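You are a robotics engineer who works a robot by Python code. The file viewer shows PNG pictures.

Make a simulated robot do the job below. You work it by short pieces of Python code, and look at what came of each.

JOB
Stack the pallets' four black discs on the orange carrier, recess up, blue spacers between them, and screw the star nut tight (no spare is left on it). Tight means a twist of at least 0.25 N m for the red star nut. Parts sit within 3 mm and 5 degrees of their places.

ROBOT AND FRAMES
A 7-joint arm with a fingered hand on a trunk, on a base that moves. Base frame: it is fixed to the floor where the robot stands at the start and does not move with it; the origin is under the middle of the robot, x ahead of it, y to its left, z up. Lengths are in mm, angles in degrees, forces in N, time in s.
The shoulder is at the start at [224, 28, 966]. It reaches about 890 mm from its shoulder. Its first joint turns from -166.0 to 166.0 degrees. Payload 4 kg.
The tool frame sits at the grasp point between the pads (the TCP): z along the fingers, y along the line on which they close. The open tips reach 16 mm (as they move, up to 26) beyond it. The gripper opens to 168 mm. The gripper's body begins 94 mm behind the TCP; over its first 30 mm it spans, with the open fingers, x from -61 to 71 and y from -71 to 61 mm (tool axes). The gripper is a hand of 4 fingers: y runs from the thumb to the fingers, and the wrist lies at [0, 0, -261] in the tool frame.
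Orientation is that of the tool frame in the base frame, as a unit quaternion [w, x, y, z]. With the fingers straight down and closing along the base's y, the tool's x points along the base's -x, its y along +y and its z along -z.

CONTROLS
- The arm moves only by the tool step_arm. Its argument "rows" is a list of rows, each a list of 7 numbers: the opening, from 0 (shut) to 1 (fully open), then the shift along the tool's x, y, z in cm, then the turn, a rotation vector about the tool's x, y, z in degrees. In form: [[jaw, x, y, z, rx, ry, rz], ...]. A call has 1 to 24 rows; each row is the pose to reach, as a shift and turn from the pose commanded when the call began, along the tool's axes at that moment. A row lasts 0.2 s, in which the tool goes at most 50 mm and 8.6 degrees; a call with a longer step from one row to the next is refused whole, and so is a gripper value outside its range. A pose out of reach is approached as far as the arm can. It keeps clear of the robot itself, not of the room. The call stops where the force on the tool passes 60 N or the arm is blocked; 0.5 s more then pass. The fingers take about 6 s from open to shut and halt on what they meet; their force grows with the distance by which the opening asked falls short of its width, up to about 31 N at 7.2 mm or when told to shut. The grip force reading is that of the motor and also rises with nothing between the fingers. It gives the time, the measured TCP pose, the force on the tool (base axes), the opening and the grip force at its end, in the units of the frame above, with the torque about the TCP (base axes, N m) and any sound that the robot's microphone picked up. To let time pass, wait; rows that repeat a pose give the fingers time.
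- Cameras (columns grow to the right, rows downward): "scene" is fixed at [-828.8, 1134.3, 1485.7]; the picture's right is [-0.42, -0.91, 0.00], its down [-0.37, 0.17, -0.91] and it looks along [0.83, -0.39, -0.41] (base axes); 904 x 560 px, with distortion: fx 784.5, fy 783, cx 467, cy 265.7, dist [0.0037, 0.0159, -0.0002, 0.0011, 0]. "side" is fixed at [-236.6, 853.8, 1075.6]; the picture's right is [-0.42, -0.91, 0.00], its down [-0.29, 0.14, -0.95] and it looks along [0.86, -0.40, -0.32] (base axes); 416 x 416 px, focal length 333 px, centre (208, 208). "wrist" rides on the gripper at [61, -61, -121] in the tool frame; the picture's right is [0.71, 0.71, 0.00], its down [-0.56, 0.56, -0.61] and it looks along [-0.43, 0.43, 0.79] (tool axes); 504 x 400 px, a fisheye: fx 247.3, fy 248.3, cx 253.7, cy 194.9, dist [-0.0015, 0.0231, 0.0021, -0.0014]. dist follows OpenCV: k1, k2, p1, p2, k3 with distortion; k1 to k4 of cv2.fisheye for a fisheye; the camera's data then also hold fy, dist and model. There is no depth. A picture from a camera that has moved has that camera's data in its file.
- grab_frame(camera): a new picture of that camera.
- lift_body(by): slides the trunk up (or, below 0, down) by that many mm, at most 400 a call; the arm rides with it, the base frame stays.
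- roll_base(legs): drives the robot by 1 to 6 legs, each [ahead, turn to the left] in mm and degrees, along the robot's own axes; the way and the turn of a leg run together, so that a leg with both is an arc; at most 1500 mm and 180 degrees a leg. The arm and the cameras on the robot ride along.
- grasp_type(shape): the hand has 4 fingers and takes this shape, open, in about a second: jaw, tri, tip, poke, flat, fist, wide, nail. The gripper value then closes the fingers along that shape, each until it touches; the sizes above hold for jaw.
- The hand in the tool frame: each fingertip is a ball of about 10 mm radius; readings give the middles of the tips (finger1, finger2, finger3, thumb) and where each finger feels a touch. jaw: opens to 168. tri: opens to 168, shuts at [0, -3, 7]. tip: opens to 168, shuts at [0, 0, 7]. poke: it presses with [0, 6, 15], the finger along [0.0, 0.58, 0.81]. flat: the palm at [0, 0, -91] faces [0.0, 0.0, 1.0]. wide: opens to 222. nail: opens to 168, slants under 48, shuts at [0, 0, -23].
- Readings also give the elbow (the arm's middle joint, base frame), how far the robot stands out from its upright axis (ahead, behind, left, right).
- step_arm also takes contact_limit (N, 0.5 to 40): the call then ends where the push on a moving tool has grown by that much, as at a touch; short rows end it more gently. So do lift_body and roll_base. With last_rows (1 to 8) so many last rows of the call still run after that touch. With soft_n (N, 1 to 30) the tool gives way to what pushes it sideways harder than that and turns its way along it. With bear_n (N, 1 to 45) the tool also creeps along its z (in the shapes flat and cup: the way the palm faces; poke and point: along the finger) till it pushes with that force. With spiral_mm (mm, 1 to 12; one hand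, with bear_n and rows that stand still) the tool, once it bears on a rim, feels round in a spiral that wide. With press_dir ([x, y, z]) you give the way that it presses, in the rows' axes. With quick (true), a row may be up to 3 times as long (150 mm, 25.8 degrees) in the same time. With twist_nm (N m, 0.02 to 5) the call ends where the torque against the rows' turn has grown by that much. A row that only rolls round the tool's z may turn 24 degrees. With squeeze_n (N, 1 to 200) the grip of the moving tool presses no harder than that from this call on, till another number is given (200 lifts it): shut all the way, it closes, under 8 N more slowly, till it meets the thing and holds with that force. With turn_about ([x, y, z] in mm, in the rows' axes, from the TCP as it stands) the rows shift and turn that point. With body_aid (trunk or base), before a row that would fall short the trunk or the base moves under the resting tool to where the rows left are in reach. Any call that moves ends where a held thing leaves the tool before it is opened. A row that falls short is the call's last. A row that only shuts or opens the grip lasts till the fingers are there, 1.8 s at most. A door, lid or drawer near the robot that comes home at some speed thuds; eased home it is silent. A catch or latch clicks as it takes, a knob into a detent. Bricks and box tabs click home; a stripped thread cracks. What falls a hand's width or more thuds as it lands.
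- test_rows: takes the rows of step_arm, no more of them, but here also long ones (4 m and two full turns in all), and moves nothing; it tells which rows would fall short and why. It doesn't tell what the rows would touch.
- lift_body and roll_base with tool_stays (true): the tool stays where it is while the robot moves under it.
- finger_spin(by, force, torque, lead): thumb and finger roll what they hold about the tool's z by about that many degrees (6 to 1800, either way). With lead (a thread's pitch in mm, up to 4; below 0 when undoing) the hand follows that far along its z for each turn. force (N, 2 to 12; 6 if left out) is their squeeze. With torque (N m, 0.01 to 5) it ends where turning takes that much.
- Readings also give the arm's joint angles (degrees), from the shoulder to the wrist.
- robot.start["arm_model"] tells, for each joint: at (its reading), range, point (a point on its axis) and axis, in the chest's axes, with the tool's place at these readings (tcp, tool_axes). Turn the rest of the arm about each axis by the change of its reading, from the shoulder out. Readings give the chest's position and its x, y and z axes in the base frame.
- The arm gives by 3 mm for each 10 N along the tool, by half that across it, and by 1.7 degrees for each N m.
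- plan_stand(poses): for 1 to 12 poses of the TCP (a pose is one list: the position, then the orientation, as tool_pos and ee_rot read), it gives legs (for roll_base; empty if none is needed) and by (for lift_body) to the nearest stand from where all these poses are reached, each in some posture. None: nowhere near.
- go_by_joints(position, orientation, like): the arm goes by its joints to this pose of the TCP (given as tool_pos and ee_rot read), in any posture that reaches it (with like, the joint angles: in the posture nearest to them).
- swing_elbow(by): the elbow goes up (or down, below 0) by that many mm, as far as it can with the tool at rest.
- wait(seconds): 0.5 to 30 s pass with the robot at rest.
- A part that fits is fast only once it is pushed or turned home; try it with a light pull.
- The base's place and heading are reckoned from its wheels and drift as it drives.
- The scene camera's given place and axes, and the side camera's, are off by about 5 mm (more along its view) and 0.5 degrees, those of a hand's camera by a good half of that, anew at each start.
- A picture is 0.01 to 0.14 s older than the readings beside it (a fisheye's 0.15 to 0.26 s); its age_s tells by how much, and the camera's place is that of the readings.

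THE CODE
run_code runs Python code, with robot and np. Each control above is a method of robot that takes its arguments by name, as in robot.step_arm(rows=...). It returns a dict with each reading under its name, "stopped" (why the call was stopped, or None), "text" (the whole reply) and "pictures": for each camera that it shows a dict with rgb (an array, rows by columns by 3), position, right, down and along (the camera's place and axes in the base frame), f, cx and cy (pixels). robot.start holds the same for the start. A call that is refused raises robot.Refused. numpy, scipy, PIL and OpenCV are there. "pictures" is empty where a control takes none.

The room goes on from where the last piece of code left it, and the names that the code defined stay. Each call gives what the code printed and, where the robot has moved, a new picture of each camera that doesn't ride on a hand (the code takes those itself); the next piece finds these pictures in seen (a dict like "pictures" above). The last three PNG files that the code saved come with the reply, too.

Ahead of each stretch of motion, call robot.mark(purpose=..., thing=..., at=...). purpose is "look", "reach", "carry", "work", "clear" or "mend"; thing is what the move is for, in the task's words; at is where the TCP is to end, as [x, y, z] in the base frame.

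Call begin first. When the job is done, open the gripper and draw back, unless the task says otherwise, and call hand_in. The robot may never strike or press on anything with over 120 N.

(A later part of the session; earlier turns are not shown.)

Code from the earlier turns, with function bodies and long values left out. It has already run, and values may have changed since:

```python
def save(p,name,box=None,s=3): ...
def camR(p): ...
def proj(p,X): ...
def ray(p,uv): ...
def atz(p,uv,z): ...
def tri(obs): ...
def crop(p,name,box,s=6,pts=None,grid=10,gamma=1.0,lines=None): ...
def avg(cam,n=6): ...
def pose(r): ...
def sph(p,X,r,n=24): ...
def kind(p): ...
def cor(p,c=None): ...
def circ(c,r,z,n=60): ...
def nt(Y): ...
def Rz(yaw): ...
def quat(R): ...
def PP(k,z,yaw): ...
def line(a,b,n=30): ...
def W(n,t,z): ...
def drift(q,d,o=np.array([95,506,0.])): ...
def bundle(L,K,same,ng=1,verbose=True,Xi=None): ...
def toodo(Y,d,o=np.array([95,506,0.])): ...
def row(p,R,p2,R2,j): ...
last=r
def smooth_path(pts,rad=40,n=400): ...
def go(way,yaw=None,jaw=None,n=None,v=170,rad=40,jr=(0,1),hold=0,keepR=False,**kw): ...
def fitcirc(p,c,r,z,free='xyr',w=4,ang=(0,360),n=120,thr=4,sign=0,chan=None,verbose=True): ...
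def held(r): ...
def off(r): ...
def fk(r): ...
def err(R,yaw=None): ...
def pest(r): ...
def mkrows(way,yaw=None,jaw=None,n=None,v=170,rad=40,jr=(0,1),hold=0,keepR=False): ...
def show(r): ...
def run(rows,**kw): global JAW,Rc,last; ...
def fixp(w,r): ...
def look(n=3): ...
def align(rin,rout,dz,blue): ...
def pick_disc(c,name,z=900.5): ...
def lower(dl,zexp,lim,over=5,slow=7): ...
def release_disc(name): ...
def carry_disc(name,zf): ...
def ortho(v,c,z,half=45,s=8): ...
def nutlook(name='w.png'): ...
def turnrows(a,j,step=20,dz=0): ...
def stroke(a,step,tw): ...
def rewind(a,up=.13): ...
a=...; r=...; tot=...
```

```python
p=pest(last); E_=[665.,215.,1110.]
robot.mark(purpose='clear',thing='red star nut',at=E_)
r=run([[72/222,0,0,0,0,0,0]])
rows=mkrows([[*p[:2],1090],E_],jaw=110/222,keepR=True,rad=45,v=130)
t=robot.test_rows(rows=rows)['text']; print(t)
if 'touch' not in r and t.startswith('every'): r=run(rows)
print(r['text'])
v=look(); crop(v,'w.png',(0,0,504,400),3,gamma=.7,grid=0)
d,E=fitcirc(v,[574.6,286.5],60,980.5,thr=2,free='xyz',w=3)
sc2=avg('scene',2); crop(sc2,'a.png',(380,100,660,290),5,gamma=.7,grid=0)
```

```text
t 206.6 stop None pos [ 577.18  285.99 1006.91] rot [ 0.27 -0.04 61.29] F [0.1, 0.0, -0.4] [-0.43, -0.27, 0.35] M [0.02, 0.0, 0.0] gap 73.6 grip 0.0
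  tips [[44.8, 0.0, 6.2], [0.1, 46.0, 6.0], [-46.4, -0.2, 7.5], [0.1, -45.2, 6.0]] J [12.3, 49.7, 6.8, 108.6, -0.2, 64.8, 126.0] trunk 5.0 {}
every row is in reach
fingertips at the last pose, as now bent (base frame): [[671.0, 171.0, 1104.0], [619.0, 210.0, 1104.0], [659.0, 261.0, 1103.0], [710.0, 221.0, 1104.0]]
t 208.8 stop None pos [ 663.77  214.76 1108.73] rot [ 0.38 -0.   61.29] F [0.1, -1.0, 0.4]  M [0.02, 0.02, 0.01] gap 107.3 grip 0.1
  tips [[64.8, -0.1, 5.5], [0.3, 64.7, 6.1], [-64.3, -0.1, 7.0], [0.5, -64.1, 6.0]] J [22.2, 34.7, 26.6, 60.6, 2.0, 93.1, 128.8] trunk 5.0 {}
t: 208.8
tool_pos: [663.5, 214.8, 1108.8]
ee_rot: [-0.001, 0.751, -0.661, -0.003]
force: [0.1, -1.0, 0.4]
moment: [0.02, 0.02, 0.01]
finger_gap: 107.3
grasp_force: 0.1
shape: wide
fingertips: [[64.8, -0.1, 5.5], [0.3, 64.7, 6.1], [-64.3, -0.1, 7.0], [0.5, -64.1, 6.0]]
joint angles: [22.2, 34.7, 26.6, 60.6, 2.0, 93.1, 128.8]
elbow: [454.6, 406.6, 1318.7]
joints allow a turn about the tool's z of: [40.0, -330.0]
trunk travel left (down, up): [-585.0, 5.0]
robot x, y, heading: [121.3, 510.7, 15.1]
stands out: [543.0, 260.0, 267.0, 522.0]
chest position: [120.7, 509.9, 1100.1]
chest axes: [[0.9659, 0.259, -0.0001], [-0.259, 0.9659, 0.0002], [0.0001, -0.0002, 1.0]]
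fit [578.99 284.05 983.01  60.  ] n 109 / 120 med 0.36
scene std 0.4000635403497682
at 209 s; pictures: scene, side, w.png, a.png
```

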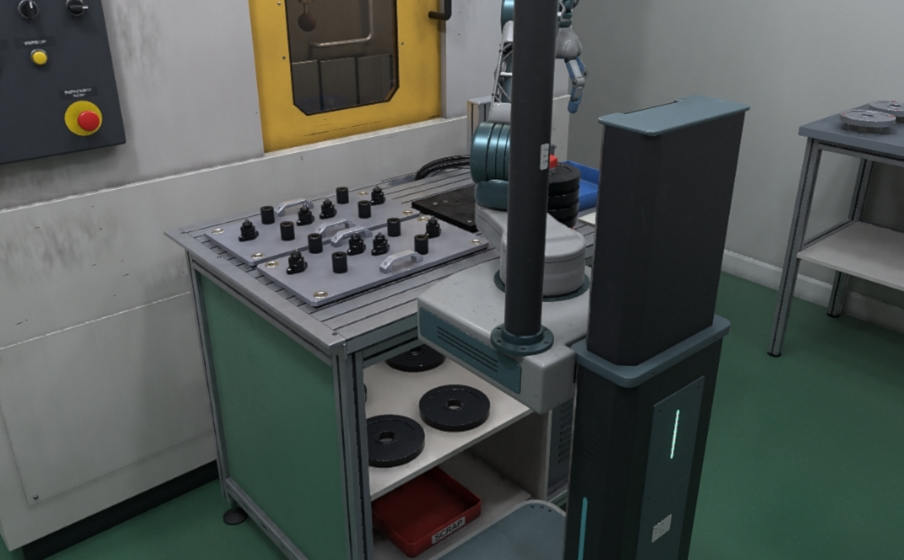

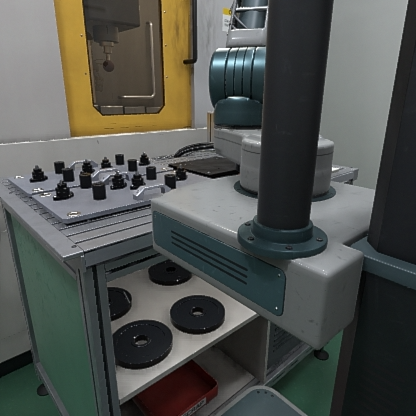

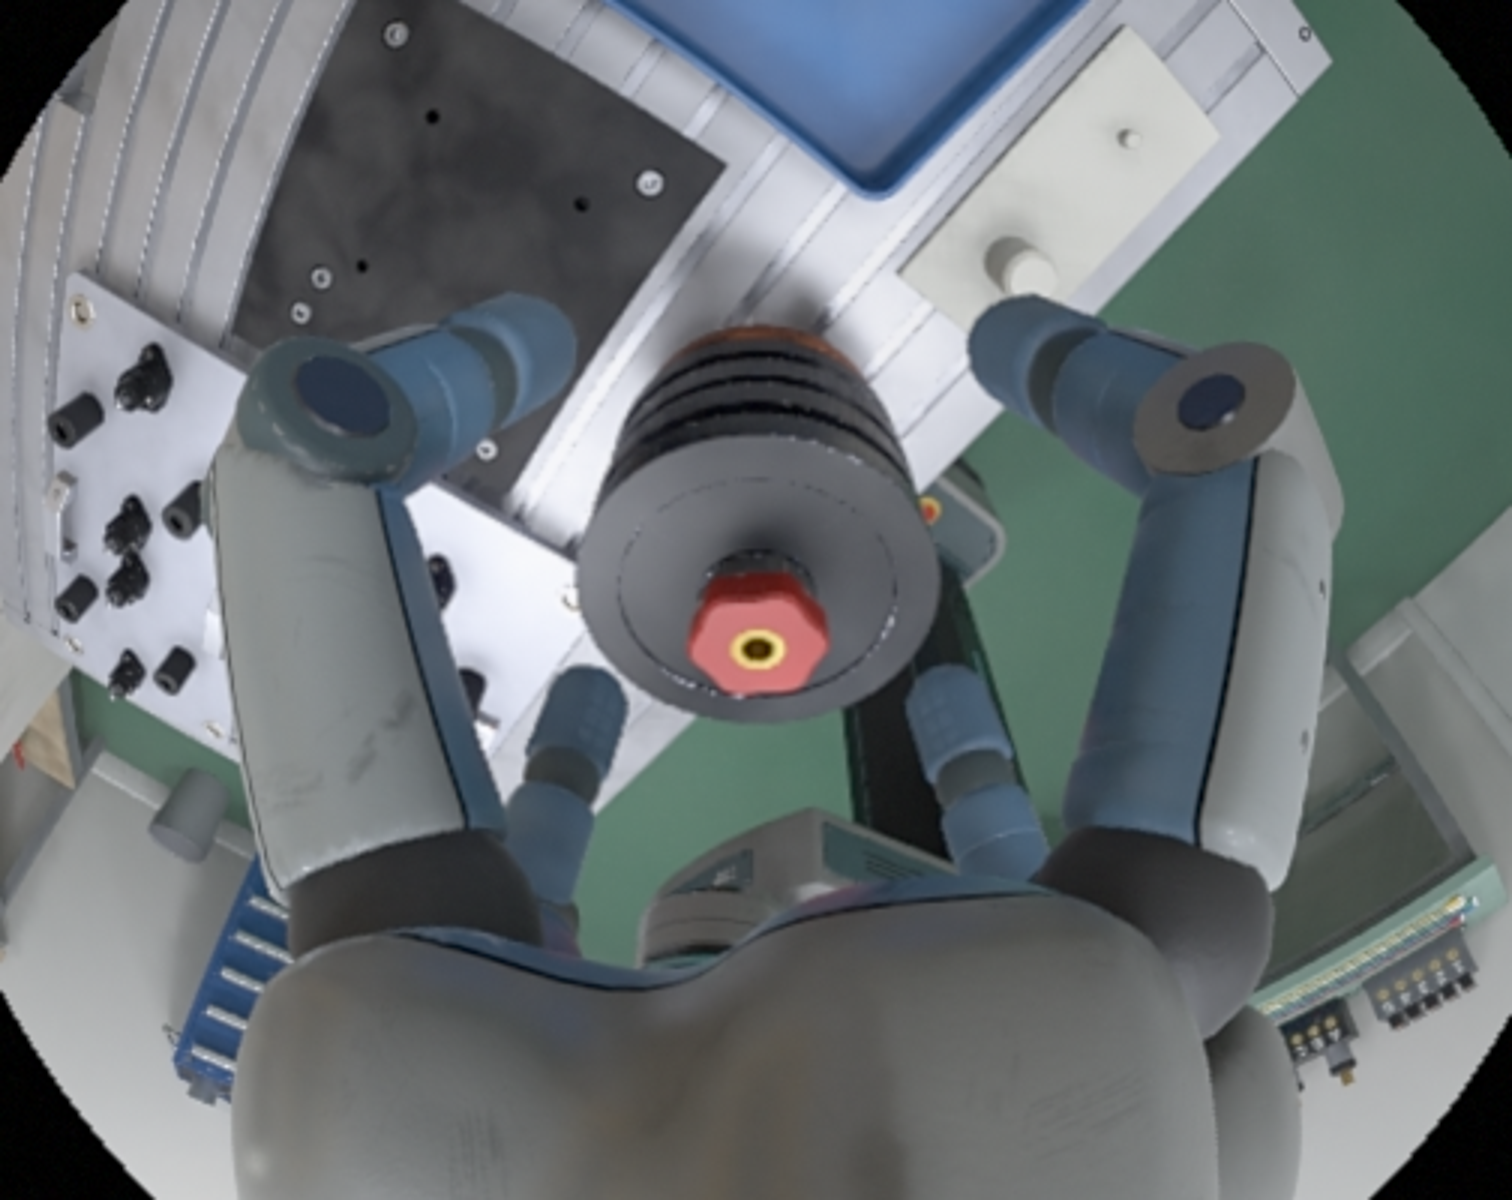

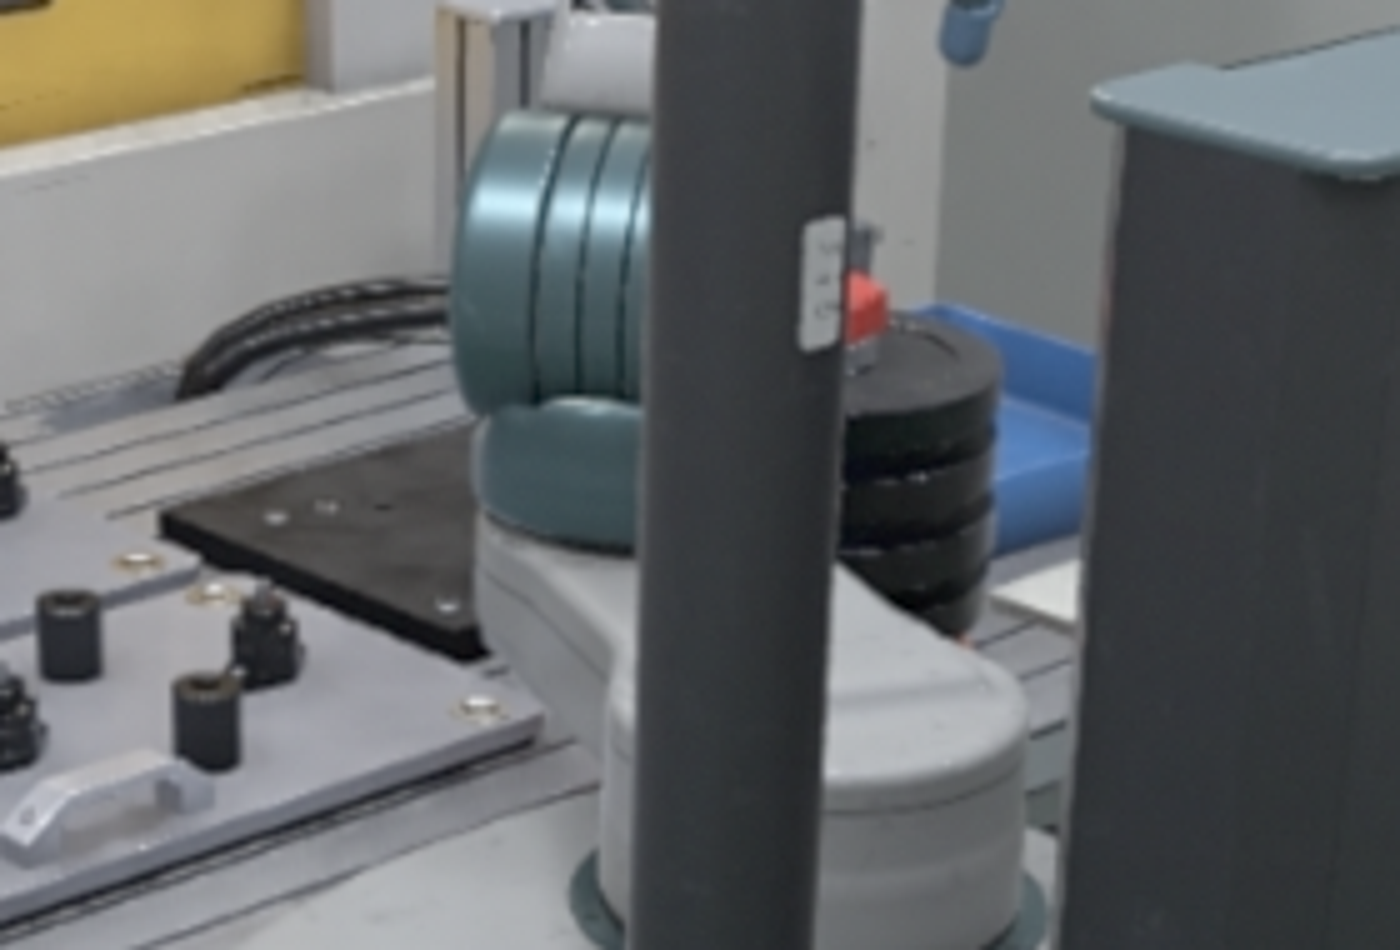

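Request:
hand_in()

```text
Handed in.
```

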